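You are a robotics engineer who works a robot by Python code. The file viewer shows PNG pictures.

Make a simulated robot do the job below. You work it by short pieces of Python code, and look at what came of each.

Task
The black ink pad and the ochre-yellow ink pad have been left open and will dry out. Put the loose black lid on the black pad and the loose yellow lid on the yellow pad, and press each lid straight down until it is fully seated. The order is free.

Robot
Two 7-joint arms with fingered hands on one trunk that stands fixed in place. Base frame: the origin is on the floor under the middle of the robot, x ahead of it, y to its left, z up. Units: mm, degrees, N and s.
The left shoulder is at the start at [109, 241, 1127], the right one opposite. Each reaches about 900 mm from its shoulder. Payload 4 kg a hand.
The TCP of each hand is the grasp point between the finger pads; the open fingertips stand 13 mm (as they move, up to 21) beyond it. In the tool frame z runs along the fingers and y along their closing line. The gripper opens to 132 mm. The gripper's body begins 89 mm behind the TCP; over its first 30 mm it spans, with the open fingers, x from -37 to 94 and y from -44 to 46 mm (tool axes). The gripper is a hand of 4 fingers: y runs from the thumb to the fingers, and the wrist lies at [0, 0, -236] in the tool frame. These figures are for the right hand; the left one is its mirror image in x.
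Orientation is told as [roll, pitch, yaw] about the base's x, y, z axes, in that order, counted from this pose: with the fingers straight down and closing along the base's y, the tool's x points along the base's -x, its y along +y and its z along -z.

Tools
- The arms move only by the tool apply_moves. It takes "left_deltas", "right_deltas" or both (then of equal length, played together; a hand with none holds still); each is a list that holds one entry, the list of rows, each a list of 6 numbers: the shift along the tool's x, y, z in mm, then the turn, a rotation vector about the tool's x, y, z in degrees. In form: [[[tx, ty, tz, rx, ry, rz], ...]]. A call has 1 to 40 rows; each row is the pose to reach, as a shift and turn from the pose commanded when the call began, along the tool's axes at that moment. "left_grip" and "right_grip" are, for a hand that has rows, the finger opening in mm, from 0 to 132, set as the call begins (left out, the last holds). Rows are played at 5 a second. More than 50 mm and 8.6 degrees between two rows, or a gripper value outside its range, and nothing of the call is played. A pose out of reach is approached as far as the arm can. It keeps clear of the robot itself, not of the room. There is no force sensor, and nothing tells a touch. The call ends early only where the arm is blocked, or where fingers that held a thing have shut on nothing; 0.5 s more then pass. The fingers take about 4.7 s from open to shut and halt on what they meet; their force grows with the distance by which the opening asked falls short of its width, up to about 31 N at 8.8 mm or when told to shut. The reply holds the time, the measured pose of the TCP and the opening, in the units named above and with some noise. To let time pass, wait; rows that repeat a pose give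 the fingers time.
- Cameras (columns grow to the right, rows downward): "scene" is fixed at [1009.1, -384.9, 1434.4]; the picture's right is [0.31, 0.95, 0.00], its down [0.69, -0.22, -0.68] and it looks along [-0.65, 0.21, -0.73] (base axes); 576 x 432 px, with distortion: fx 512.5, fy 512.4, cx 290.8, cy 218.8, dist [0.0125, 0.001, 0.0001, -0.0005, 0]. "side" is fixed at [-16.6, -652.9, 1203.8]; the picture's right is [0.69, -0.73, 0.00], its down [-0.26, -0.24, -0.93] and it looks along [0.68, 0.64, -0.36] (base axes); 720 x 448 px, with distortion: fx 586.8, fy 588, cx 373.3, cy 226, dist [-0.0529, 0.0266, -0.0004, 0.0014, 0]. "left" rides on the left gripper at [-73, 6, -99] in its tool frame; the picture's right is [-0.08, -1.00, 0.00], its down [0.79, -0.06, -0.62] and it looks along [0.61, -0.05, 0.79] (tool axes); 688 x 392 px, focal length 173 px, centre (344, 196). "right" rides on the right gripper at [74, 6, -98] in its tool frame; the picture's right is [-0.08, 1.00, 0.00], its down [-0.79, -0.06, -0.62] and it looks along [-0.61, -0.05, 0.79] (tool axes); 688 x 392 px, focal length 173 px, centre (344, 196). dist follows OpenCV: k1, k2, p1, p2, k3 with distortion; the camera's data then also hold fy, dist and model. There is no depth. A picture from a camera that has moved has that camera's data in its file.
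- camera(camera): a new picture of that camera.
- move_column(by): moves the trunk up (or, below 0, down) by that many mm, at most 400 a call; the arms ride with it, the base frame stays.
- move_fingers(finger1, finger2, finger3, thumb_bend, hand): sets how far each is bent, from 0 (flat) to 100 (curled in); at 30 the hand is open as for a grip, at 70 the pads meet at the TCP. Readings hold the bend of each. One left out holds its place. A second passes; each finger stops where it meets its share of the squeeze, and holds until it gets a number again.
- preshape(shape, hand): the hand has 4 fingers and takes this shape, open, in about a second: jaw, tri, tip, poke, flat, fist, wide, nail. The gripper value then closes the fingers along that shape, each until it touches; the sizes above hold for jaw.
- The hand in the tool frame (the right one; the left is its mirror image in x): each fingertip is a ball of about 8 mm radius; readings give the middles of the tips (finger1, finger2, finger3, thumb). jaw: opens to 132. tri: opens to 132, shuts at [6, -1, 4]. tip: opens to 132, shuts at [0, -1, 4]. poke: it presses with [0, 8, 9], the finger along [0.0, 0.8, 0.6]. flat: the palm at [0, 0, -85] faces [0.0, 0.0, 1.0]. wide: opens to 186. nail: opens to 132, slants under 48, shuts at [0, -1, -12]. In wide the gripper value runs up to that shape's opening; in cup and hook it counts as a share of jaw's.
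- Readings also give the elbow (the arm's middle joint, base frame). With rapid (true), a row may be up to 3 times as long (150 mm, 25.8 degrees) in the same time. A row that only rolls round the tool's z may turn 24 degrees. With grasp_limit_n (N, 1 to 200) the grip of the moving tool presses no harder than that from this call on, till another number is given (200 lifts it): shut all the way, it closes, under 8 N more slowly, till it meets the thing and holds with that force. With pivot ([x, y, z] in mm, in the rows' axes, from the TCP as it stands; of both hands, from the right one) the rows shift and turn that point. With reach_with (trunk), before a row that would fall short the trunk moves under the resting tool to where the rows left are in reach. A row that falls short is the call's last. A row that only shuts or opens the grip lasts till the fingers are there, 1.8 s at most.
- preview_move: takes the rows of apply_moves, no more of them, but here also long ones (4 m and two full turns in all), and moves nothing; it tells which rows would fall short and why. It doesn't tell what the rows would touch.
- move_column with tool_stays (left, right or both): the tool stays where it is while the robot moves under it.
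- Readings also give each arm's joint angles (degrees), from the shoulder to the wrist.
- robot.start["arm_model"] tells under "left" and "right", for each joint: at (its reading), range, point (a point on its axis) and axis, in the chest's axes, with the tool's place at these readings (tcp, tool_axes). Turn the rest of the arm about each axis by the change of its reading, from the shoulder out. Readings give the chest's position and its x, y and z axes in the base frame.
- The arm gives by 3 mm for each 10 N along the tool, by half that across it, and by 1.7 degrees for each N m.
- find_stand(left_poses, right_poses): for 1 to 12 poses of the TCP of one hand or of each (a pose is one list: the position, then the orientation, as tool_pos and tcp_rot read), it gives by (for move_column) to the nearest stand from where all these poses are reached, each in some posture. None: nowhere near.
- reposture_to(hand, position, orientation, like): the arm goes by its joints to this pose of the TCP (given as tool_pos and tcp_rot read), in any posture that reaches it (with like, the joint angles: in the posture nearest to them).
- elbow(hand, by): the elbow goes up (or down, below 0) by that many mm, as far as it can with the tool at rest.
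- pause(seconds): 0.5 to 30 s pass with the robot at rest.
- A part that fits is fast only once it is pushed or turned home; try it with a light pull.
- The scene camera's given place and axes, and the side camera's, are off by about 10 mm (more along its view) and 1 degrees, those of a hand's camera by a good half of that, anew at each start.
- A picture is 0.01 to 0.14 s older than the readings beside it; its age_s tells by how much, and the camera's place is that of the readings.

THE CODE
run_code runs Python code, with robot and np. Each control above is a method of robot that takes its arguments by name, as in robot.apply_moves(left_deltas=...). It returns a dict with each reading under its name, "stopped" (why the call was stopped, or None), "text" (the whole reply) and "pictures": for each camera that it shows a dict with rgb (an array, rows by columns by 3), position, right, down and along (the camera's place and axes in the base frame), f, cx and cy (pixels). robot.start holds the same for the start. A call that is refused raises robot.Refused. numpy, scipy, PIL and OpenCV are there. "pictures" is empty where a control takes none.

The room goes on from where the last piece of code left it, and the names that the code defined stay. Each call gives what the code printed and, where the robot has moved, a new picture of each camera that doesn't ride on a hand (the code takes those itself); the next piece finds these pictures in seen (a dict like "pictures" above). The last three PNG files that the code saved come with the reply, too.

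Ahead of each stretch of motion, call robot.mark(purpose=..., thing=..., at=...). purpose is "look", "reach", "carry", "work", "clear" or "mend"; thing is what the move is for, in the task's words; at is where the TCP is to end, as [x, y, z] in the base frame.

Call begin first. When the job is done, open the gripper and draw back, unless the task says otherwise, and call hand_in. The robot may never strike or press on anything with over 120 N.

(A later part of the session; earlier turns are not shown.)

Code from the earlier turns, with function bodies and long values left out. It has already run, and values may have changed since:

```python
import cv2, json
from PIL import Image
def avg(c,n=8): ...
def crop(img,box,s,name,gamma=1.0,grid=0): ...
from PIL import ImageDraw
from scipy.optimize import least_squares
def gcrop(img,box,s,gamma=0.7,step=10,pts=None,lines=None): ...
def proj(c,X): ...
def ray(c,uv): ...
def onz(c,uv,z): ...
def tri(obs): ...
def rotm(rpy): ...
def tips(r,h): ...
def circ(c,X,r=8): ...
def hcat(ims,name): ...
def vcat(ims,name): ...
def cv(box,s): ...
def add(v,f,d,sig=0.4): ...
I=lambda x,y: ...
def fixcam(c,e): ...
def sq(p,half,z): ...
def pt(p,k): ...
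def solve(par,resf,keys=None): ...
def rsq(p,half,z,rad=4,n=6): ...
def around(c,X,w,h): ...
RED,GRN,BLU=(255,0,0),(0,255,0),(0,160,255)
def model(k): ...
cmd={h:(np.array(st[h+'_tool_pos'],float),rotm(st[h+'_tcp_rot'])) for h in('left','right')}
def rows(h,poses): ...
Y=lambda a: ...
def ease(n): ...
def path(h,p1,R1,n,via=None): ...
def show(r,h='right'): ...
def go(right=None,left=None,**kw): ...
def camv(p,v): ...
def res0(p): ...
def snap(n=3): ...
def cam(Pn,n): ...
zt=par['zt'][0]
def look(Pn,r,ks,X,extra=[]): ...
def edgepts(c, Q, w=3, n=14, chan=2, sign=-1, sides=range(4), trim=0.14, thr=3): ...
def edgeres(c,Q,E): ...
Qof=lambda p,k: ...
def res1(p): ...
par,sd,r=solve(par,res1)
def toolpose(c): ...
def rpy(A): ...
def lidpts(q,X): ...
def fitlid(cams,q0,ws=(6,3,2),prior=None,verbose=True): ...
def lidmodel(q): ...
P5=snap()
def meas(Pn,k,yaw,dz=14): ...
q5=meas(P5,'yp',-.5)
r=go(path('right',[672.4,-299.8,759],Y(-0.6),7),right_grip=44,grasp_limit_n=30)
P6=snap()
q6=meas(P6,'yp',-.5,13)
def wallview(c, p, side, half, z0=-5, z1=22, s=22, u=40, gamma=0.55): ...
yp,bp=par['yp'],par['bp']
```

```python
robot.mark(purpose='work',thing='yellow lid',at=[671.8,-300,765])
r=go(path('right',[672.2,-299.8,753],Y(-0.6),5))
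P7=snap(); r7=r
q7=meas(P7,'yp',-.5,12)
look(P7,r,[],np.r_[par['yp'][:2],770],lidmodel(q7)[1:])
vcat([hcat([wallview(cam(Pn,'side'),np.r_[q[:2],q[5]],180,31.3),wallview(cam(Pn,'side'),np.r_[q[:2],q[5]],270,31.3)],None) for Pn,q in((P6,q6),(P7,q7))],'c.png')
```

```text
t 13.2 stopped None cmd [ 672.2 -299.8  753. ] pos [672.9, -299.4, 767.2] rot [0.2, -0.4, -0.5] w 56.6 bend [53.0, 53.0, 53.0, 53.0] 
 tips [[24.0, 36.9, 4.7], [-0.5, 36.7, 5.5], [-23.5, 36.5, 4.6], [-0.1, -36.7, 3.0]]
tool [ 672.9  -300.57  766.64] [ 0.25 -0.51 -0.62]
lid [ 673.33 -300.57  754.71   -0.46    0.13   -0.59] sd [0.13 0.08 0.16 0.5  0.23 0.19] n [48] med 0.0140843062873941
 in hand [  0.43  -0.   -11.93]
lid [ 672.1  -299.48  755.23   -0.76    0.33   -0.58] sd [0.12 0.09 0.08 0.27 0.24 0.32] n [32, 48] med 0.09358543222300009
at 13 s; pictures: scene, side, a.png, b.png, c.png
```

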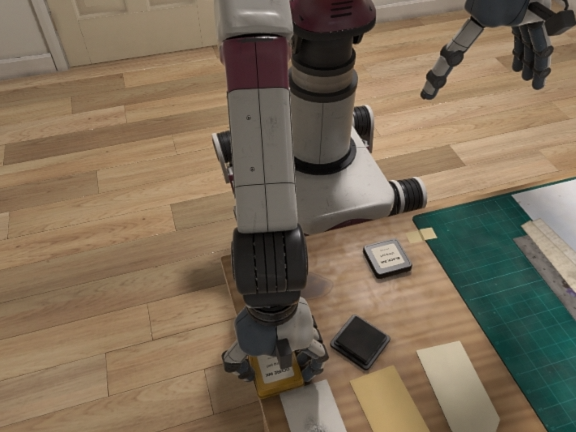

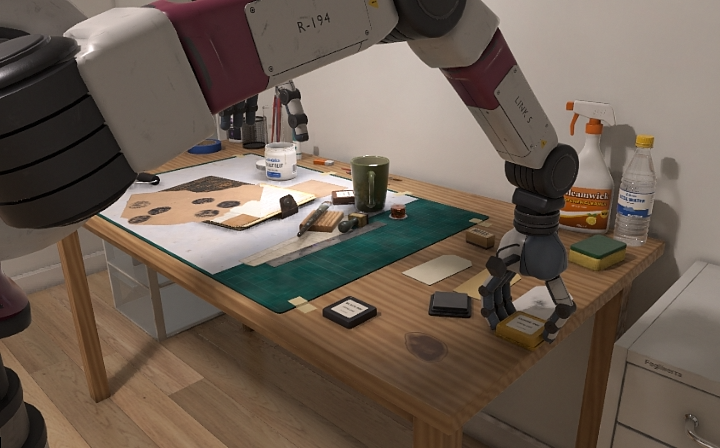

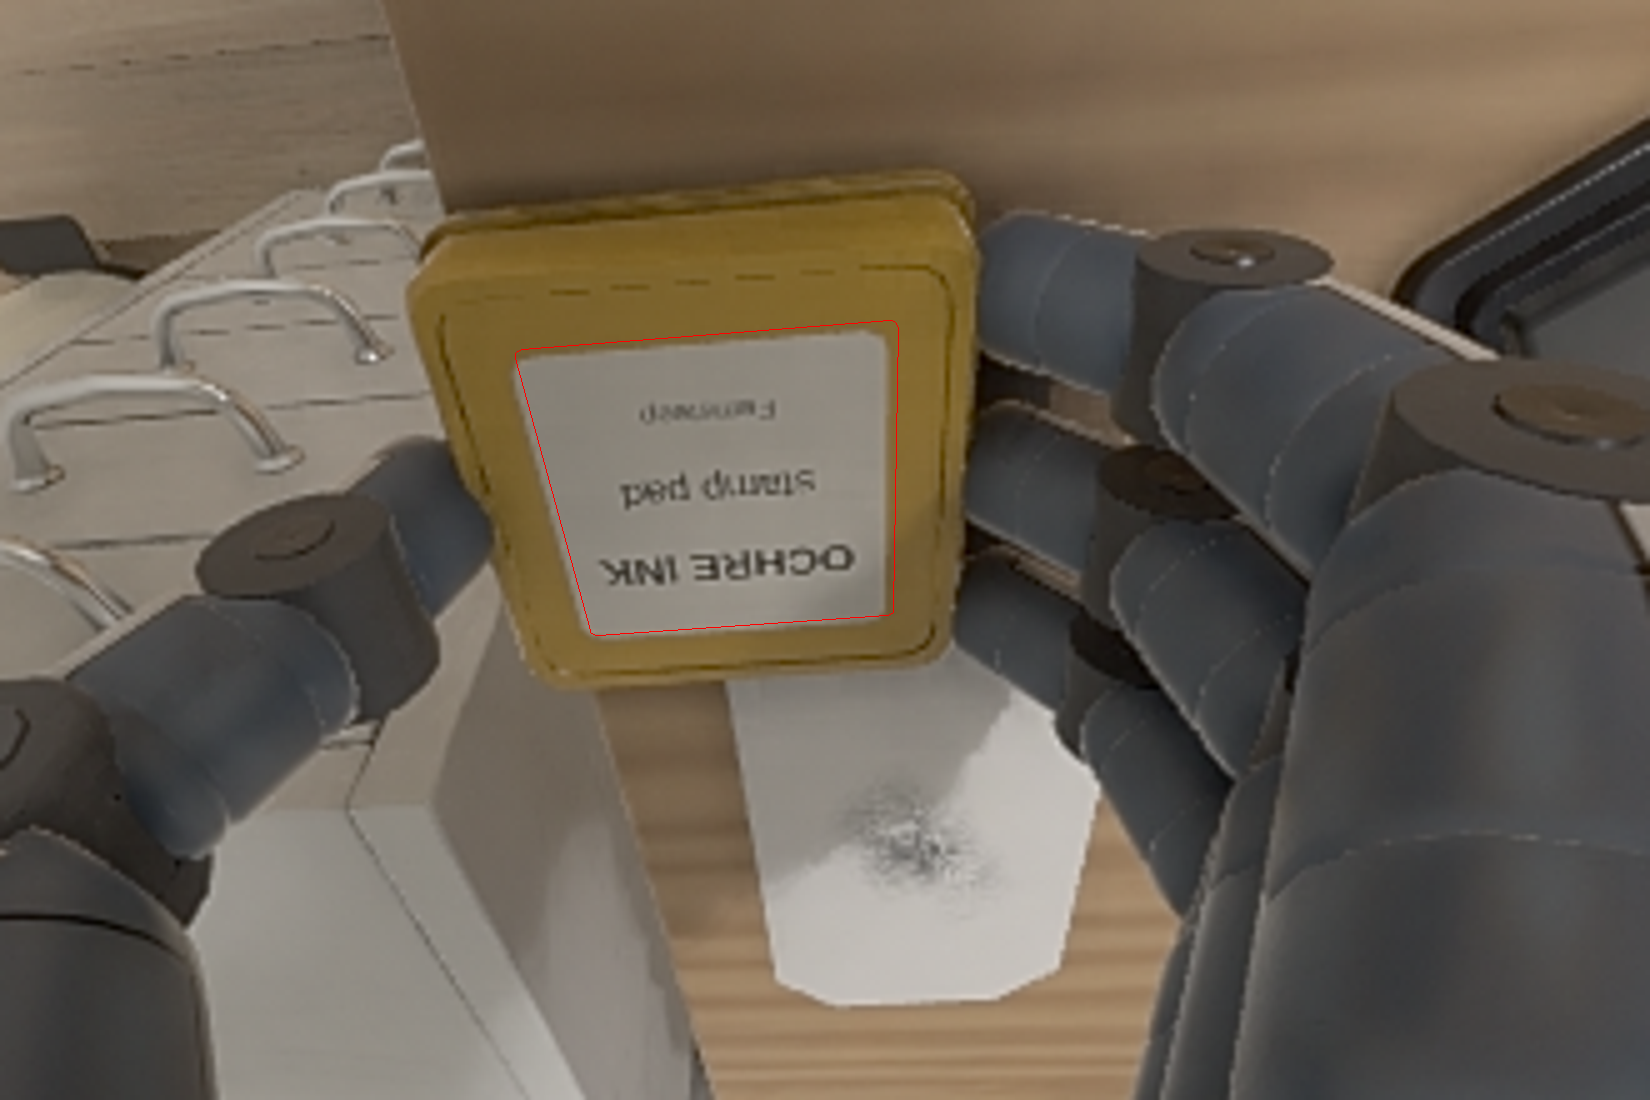

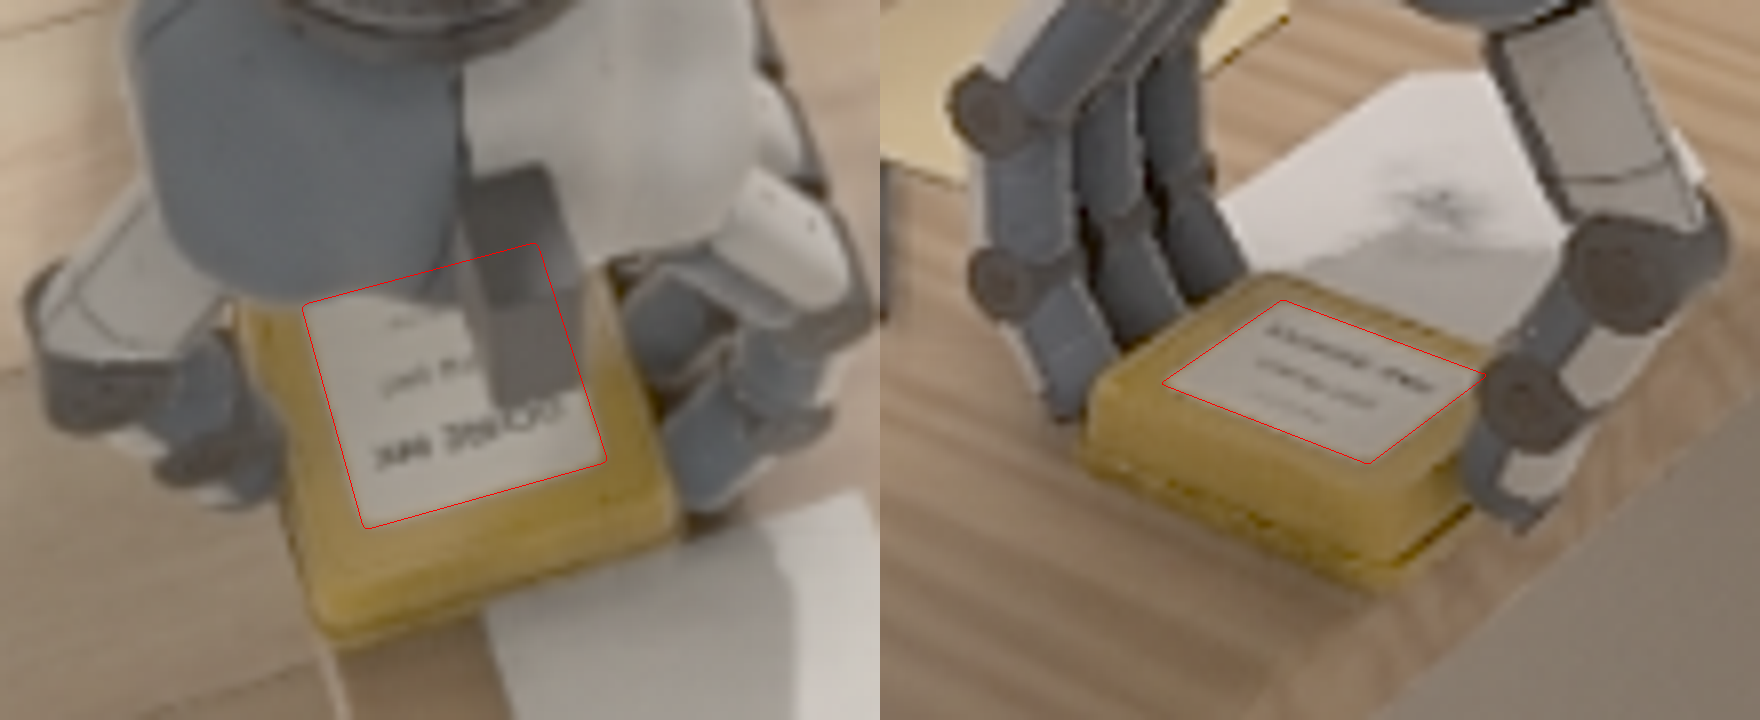

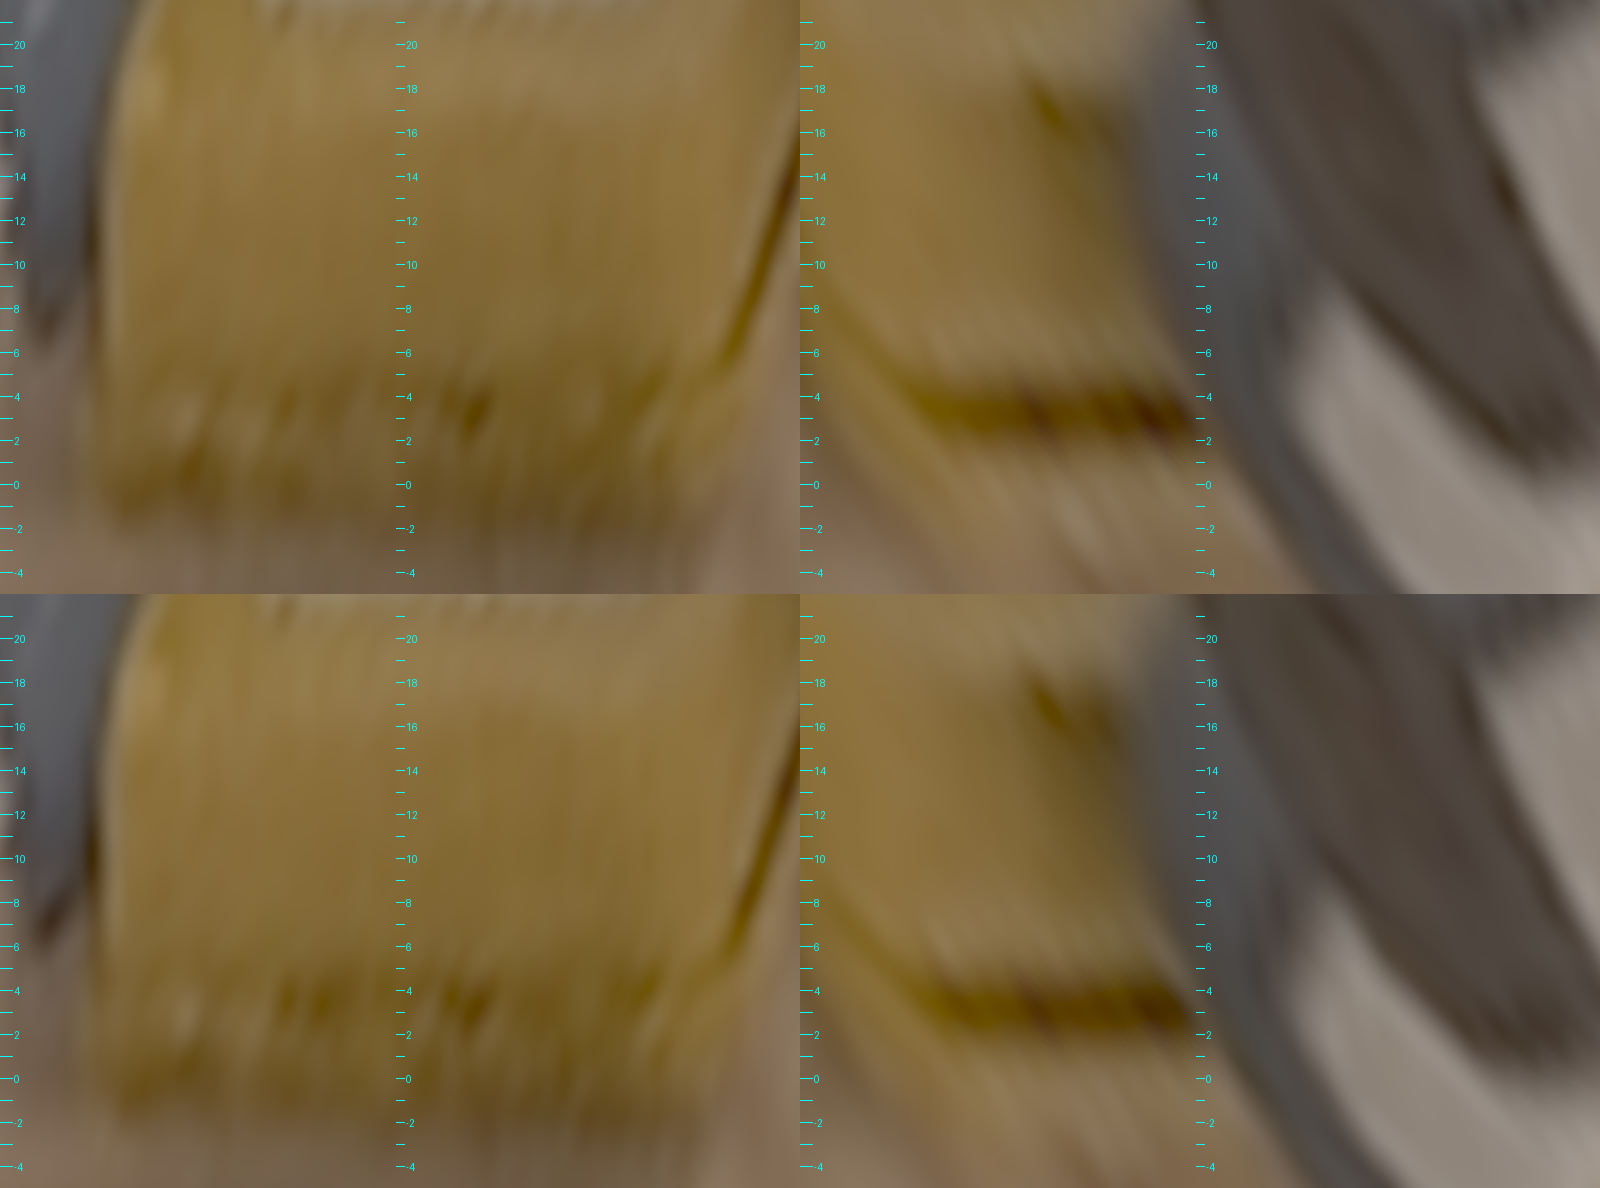

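```python
robot.mark(purpose='work',thing='yellow lid',at=[671.8,-300,772])
r=go(path('right',[672.5,-299.6,773.5],Y(-0.6),6))
P8=snap(); r8=r
q8=meas(P8,'yp',-.5,13)
look(P8,r,[],np.r_[par['yp'][:2],770],model('yp')[:1])
vcat([hcat([wallview(cam(Pn,'side'),np.r_[q[:2],q[5]],180,31.3),wallview(cam(Pn,'side'),np.r_[q[:2],q[5]],270,31.3)],None) for Pn,q in((P7,q7),(P8,q8))],'c.png')
```

```text
t 15.4 stopped None cmd [ 672.5 -299.6  773.5] pos [671.0, -300.2, 771.6] rot [0.0, 0.2, -0.6] w 56.6 bend [52.0, 52.0, 52.0, 53.0] 
 tips [[24.0, 36.9, 4.7], [-0.5, 36.7, 5.5], [-23.5, 36.5, 4.6], [-0.1, -36.7, 3.0]]
tool [ 671.12 -299.68  772.04] [ 0.08  0.12 -0.72]
lid [ 671.53 -299.66  758.44   -1.02    0.53   -0.64] sd [0.13 0.08 0.17 0.52 0.24 0.19] n [48] med 0.06513475889329165
 in hand [  0.42   0.02 -13.6 ]
lid [ 671.06 -299.86  758.6    -1.49    0.69   -0.63] sd [0.11 0.09 0.08 0.26 0.23 0.32] n [32, 48] med 0.08945307939592362
at 15 s; pictures: scene, side, a.png, b.png, c.png
```

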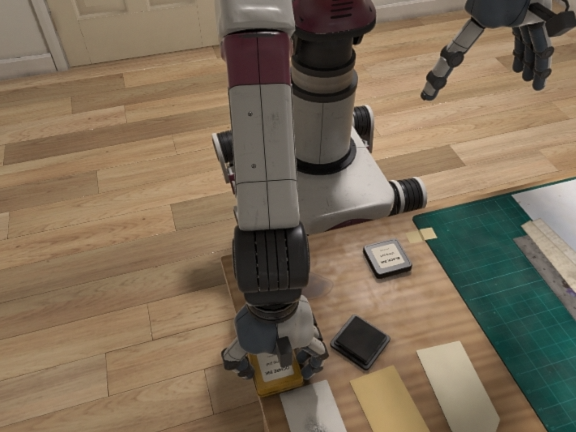

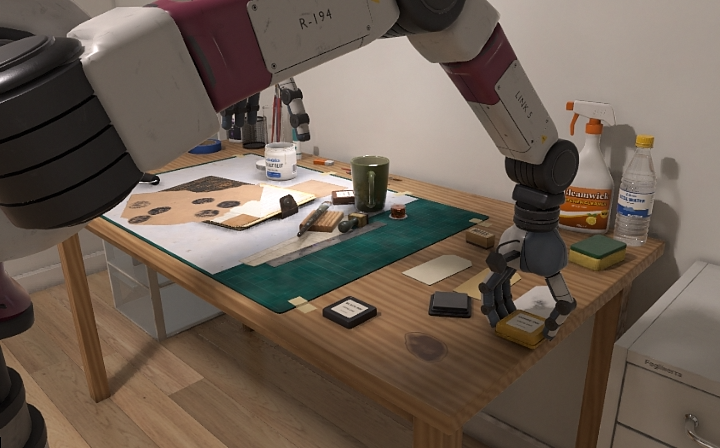

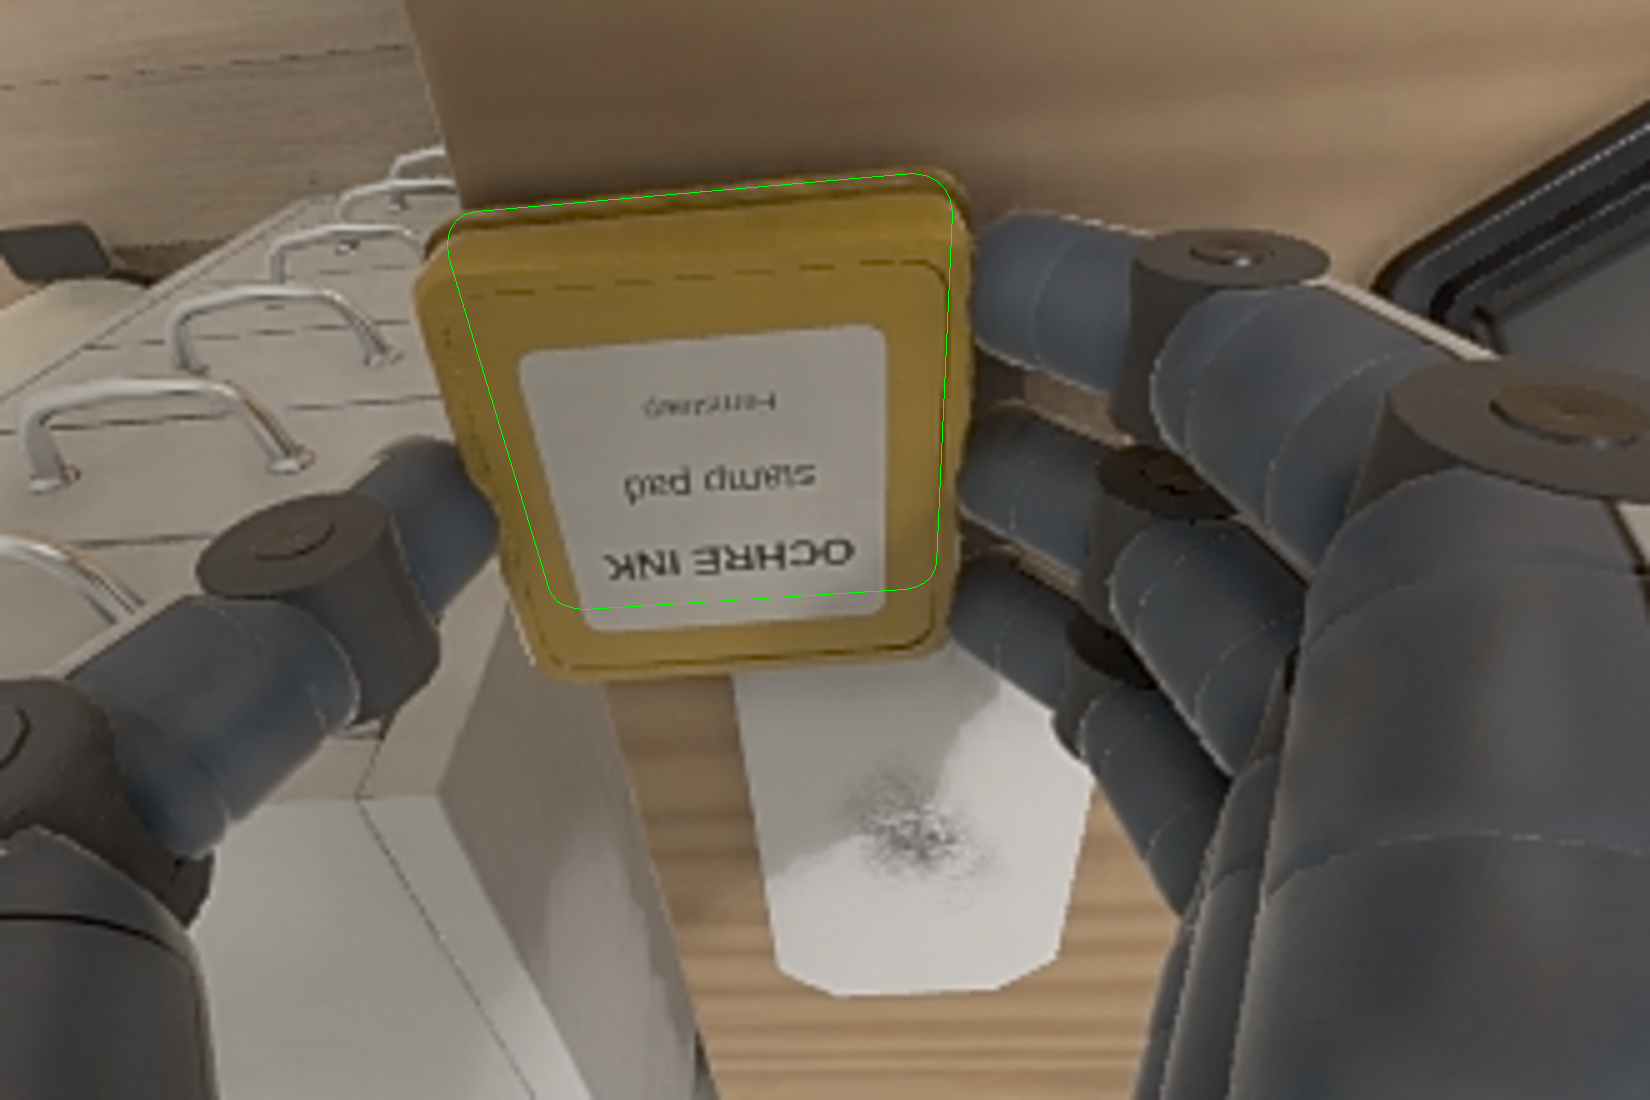

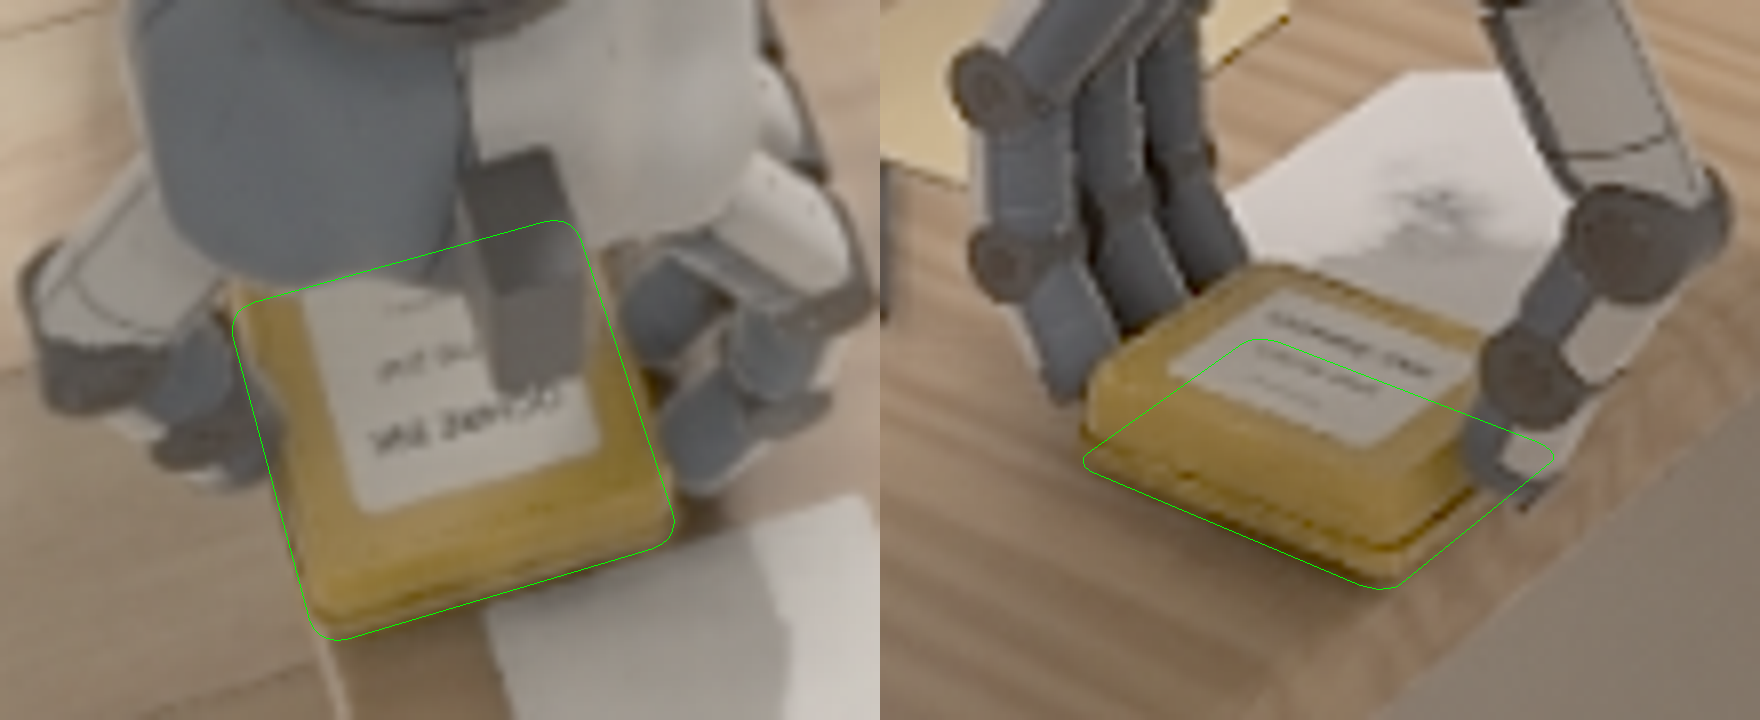

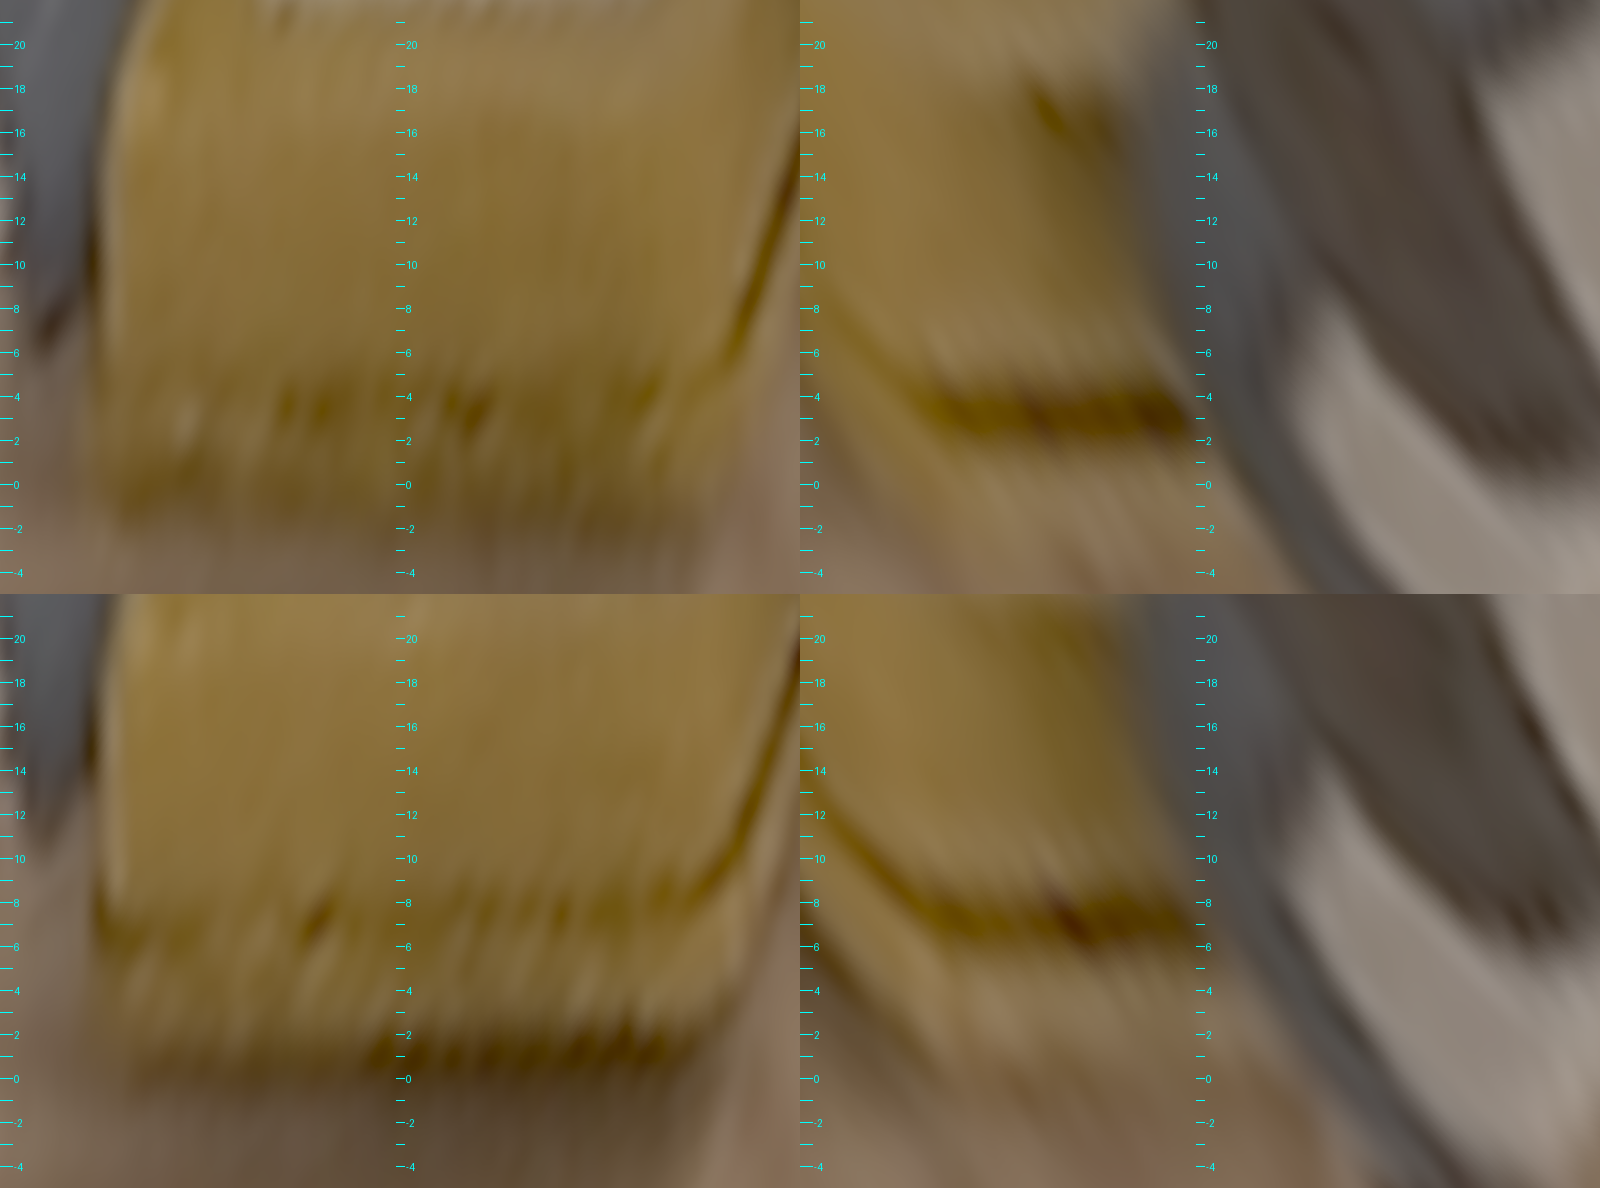

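```python
c=cam(P6,'right')
# local fit of black pad top in this view
uvs={1:cv((440,40),6)(1084,220),2:cv((440,40),6)(1012,706),0:cv((440,40),6)(327,637)}
s=least_squares(lambda p:np.concatenate([proj(c,sq(p,25.85,zt+12.3)[i])[0]-u for i,u in uvs.items()]),par['bp']);print(s.x,s.fun)
b=s.x
ln=[(proj(c,rsq(b,32.4,zt,5,10)),GRN),(proj(c,rsq(b,32.4,zt+4,5,10)),RED),(proj(c,rsq(b,28,zt+4,3,10)),(255,255,0)),(proj(c,rsq(b,28,zt+8,3,10)),BLU)]
vcat([hcat([gcrop(c['rgbf'],(565,45,630,95),12,gamma=0.5,step=0,lines=l),gcrop(c['rgbf'],(460,105,525,155),12,gamma=0.5,step=0,lines=l)],None) for l in (None,ln)],'a.png')
```

```text
[ 666.8  -167.63   33.95] [-0.75  0.39  0.2  -0.24  0.75 -0.73]
at 15 s; pictures: a.png
```

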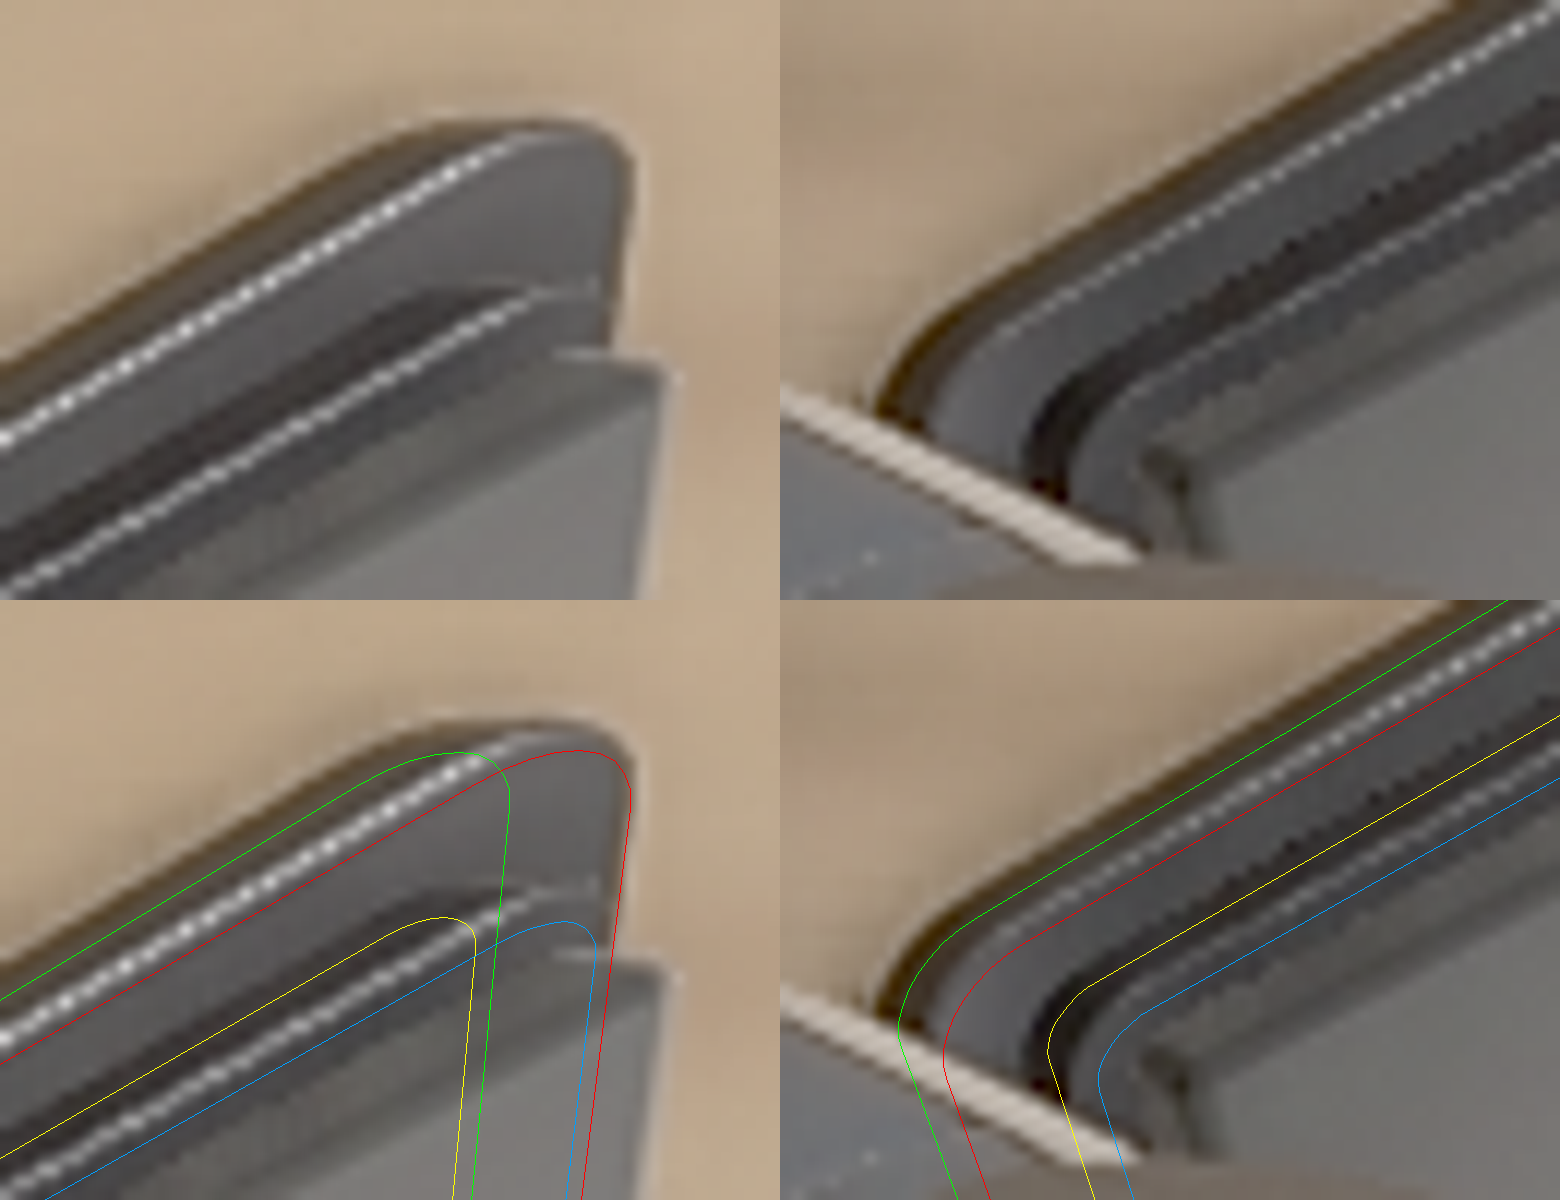

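```python
robot.mark(purpose='work',thing='yellow lid',at=[671.6,-299.8,768])
r=go(path('right',[672.7,-299.5,769],Y(-0.6),3))
robot.mark(purpose='clear',thing='yellow lid',at=[671.6,-299.8,768])
r=go([cmd['right']],right_grip=80)
P9=snap(); r9=r
q9=meas(P9,'yp',-.5,13)
look(P9,r,[],np.r_[par['yp'][:2],770],model('yp')[:1])
pr=path('right',[540.4,-70.1,795],Y(0.1),14,via=[[672.7,-299.5,850],[660,-280,850],[540.4,-70.1,850]])
pl=path('left',cmd['left'][0]+[0,130,0],cmd['left'][1],9); pl=pl+[pl[-1]]*5
print(np.array([p for p,_ in pr]))
print(robot.preview_move(right_deltas=rows('right',pr),left_deltas=rows('left',pl))['text'])
```

```text
t 16.4 stopped None cmd [ 672.7 -299.5  769. ] pos [671.7, -300.3, 769.4] rot [0.1, 0.2, -0.6] w 56.6 bend [53.0, 53.0, 53.0, 53.0] 
 tips [[24.0, 36.9, 4.7], [-0.5, 36.7, 5.5], [-23.5, 36.5, 4.6], [-0.1, -36.7, 3.0]]
t 18.1 stopped None cmd [ 672.7 -299.5  769. ] pos [671.3, -299.6, 768.5] rot [0.0, 0.2, -0.6] w 77.7 bend [46.0, 46.0, 46.0, 47.0] 
 tips [[23.4, 46.8, 4.8], [-0.2, 46.9, 4.7], [-22.9, 47.4, 5.3], [-0.3, -48.4, 3.5]]
tool [ 672.74 -299.73  768.13] [ 0.05  0.05 -0.64]
lid [ 673.22 -299.55  755.97   -0.33    0.13   -0.82] sd [0.14 0.08 0.17 0.54 0.24 0.21] n [48] med 0.09671052777278022
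 in hand [  0.48   0.19 -12.16]
lid [ 671.75 -299.65  755.42   -0.34    0.37   -0.73] sd [0.12 0.1  0.08 0.27 0.24 0.32] n [30, 48] med 0.053490585418106605
[[ 672.69 -299.48  772.99]
 [ 672.47 -299.13  783.89]
 [ 671.35 -297.3   798.96]
 [ 667.89 -291.51  814.76]
 [ 660.11 -278.29  828.25]
 [ 646.37 -254.7   837.44]
 [ 626.59 -220.5   841.5 ]
 [ 602.94 -179.4   840.47]
 [ 579.41 -138.36  834.95]
 [ 560.19 -104.77  826.02]
 [ 547.81  -83.09  815.34]
 [ 542.05  -73.    805.11]
 [ 540.51  -70.29  797.71]
 [ 540.4   -70.1   795.  ]]
every row is in reach
left fingertips at the last pose, as now bent (base frame): [[517.0, 248.0, 1032.0], [494.0, 248.0, 1032.0], [471.0, 248.0, 1032.0], [495.0, 98.0, 1033.0]]
right fingertips at the last pose, as now bent (base frame): [[517.0, -24.0, 789.0], [540.0, -23.0, 789.0], [563.0, -23.0, 789.0], [540.0, -119.0, 791.0]]
at 18 s; pictures: scene, side, a.png, b.png
```

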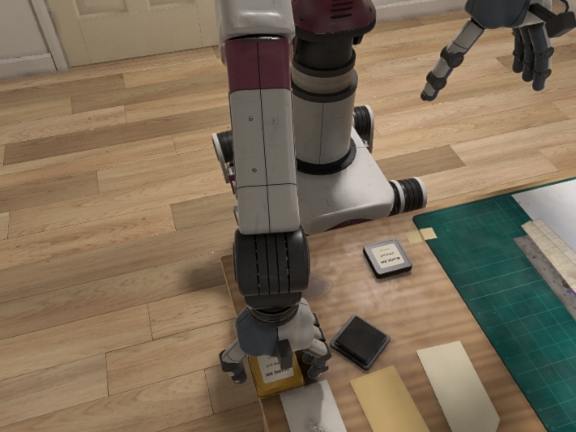

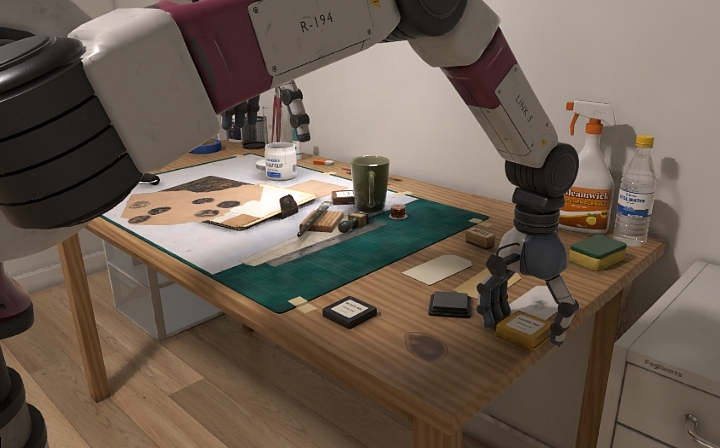

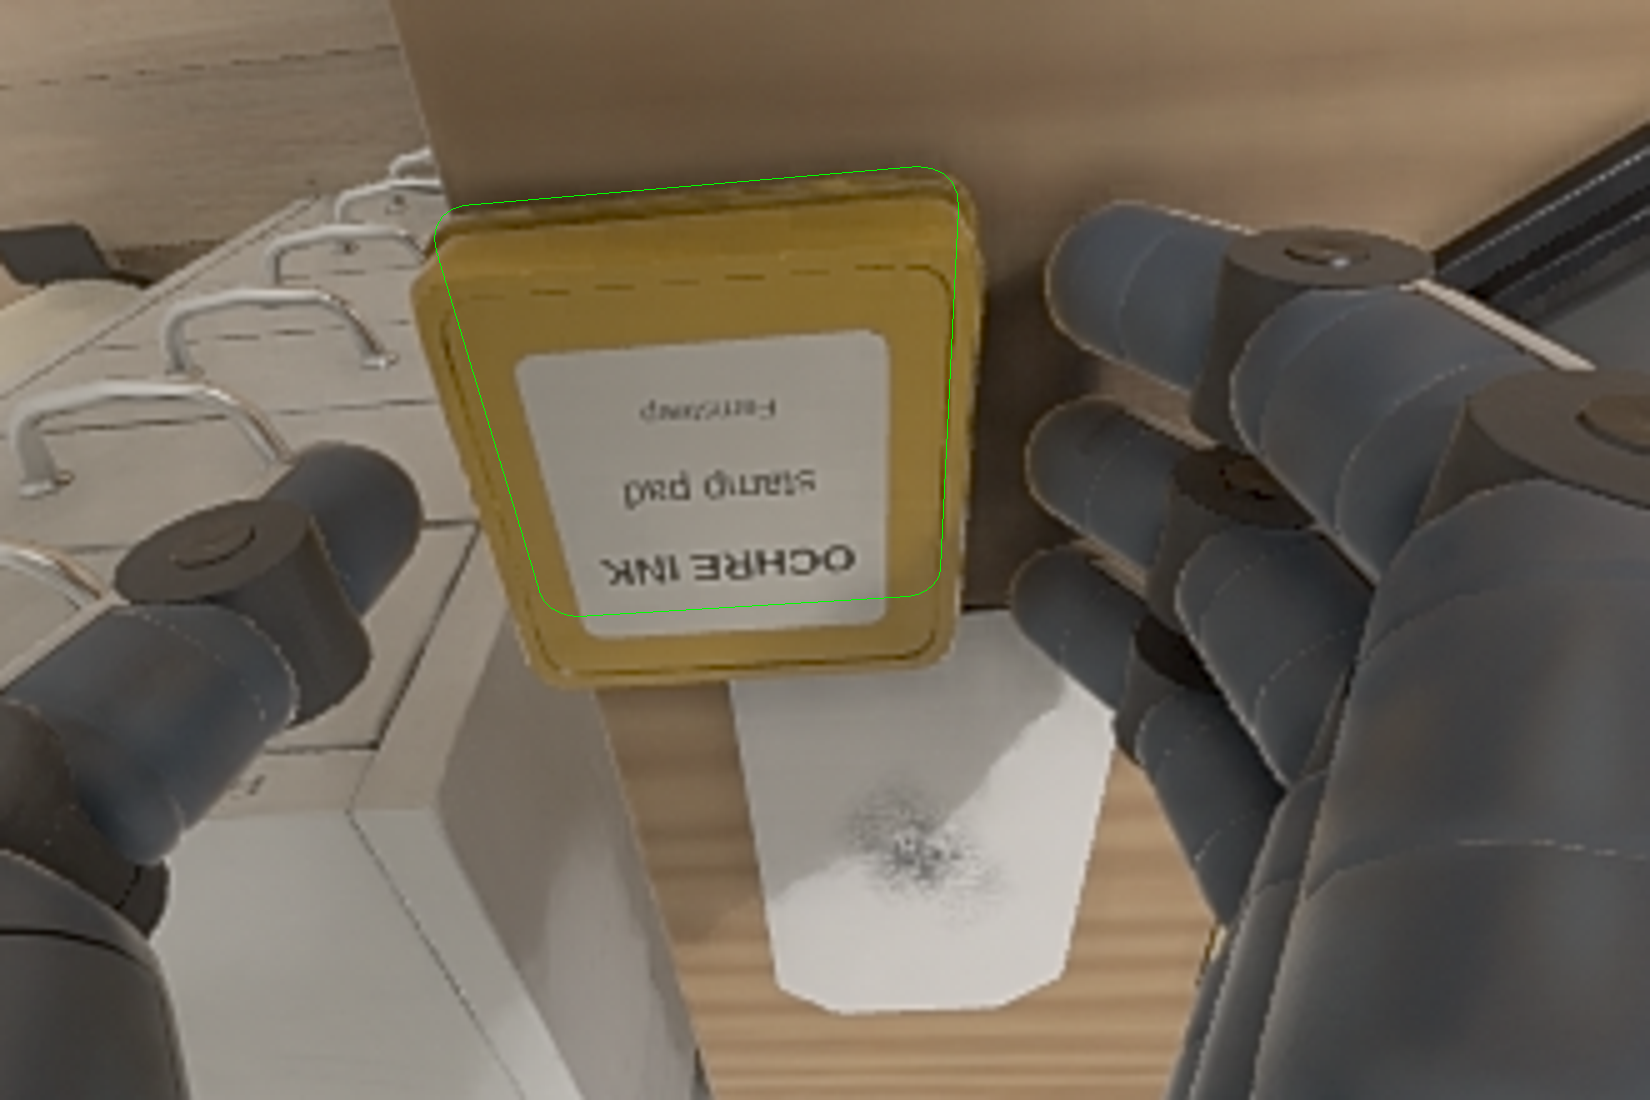

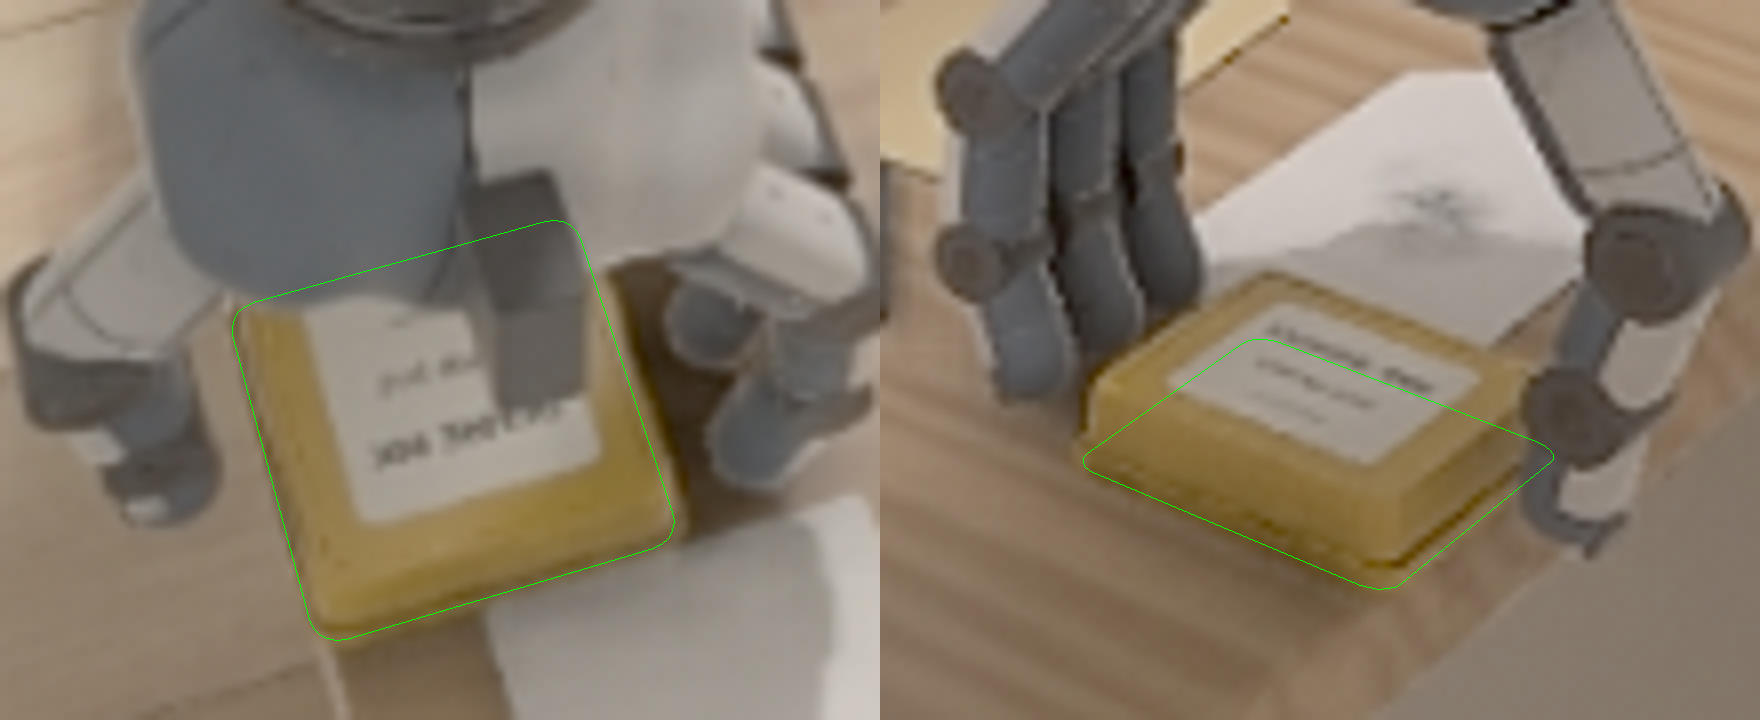

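```python
robot.mark(purpose='reach',thing='black lid',at=[539.9,-70.3,764])
pr=path('right',[540.4,-70.1,792],Y(0.1),14,via=[[672.7,-299.5,830],[660,-280,830],[540.4,-70.1,830]])
r=go(pr,pl)
print(r['left_tool_pos'],r['right_joint angles'],r['right_elbow'])
P10=snap(); r10=r
p,A=toolpose(P10['right']);print(p,rpy(A))
q=fitlid([cam(P10,'right')],np.r_[par['bl'][:2],zt,0,0,0])
fitlid([cam(P10,'scene'),cam(P10,'side')],q)
qy=fitlid([cam(P10,'scene'),cam(P10,'side')],q9)
look(P10,r,['bl','bp'],np.r_[par['bl'][:2],775])
```

```text
t 22.1 stopped None cmd [540.4 -70.1 792. ] pos [540.0, -70.0, 790.9] rot [-0.2, 0.0, -0.1] w 77.8 bend [46.0, 46.0, 46.0, 47.0] 
 tips [[22.6, 48.7, 5.2], [0.0, 48.1, 5.1], [-23.5, 47.5, 4.9], [-0.3, -48.4, 3.5]]
[495.3, 174.5, 1038.2] [136.6, -6.7, 22.9, 99.1, -32.9, -29.6, -42.1] [408.4, -190.0, 1287.9]
[541.06 -68.45 790.32] [-0.09 -0.16 -0.14]
lid [541.09 -68.9  750.08   0.19   0.07   0.19] sd [0.19 0.13 0.29 0.78 0.4  0.24] n [48] med 0.0984012798443391
lid [539.75 -70.28 750.49   0.14  -0.09  -0.19] sd [0.09 0.12 0.08 0.23 0.22 0.37] n [48, 48] med 0.05985613465570836
lid [ 671.7  -299.66  755.45   -0.28    0.38   -0.58] sd [0.08 0.08 0.07 0.26 0.21 0.27] n [48, 48] med 0.014418117278562015
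at 22 s; pictures: scene, side, a.png, b.png
```

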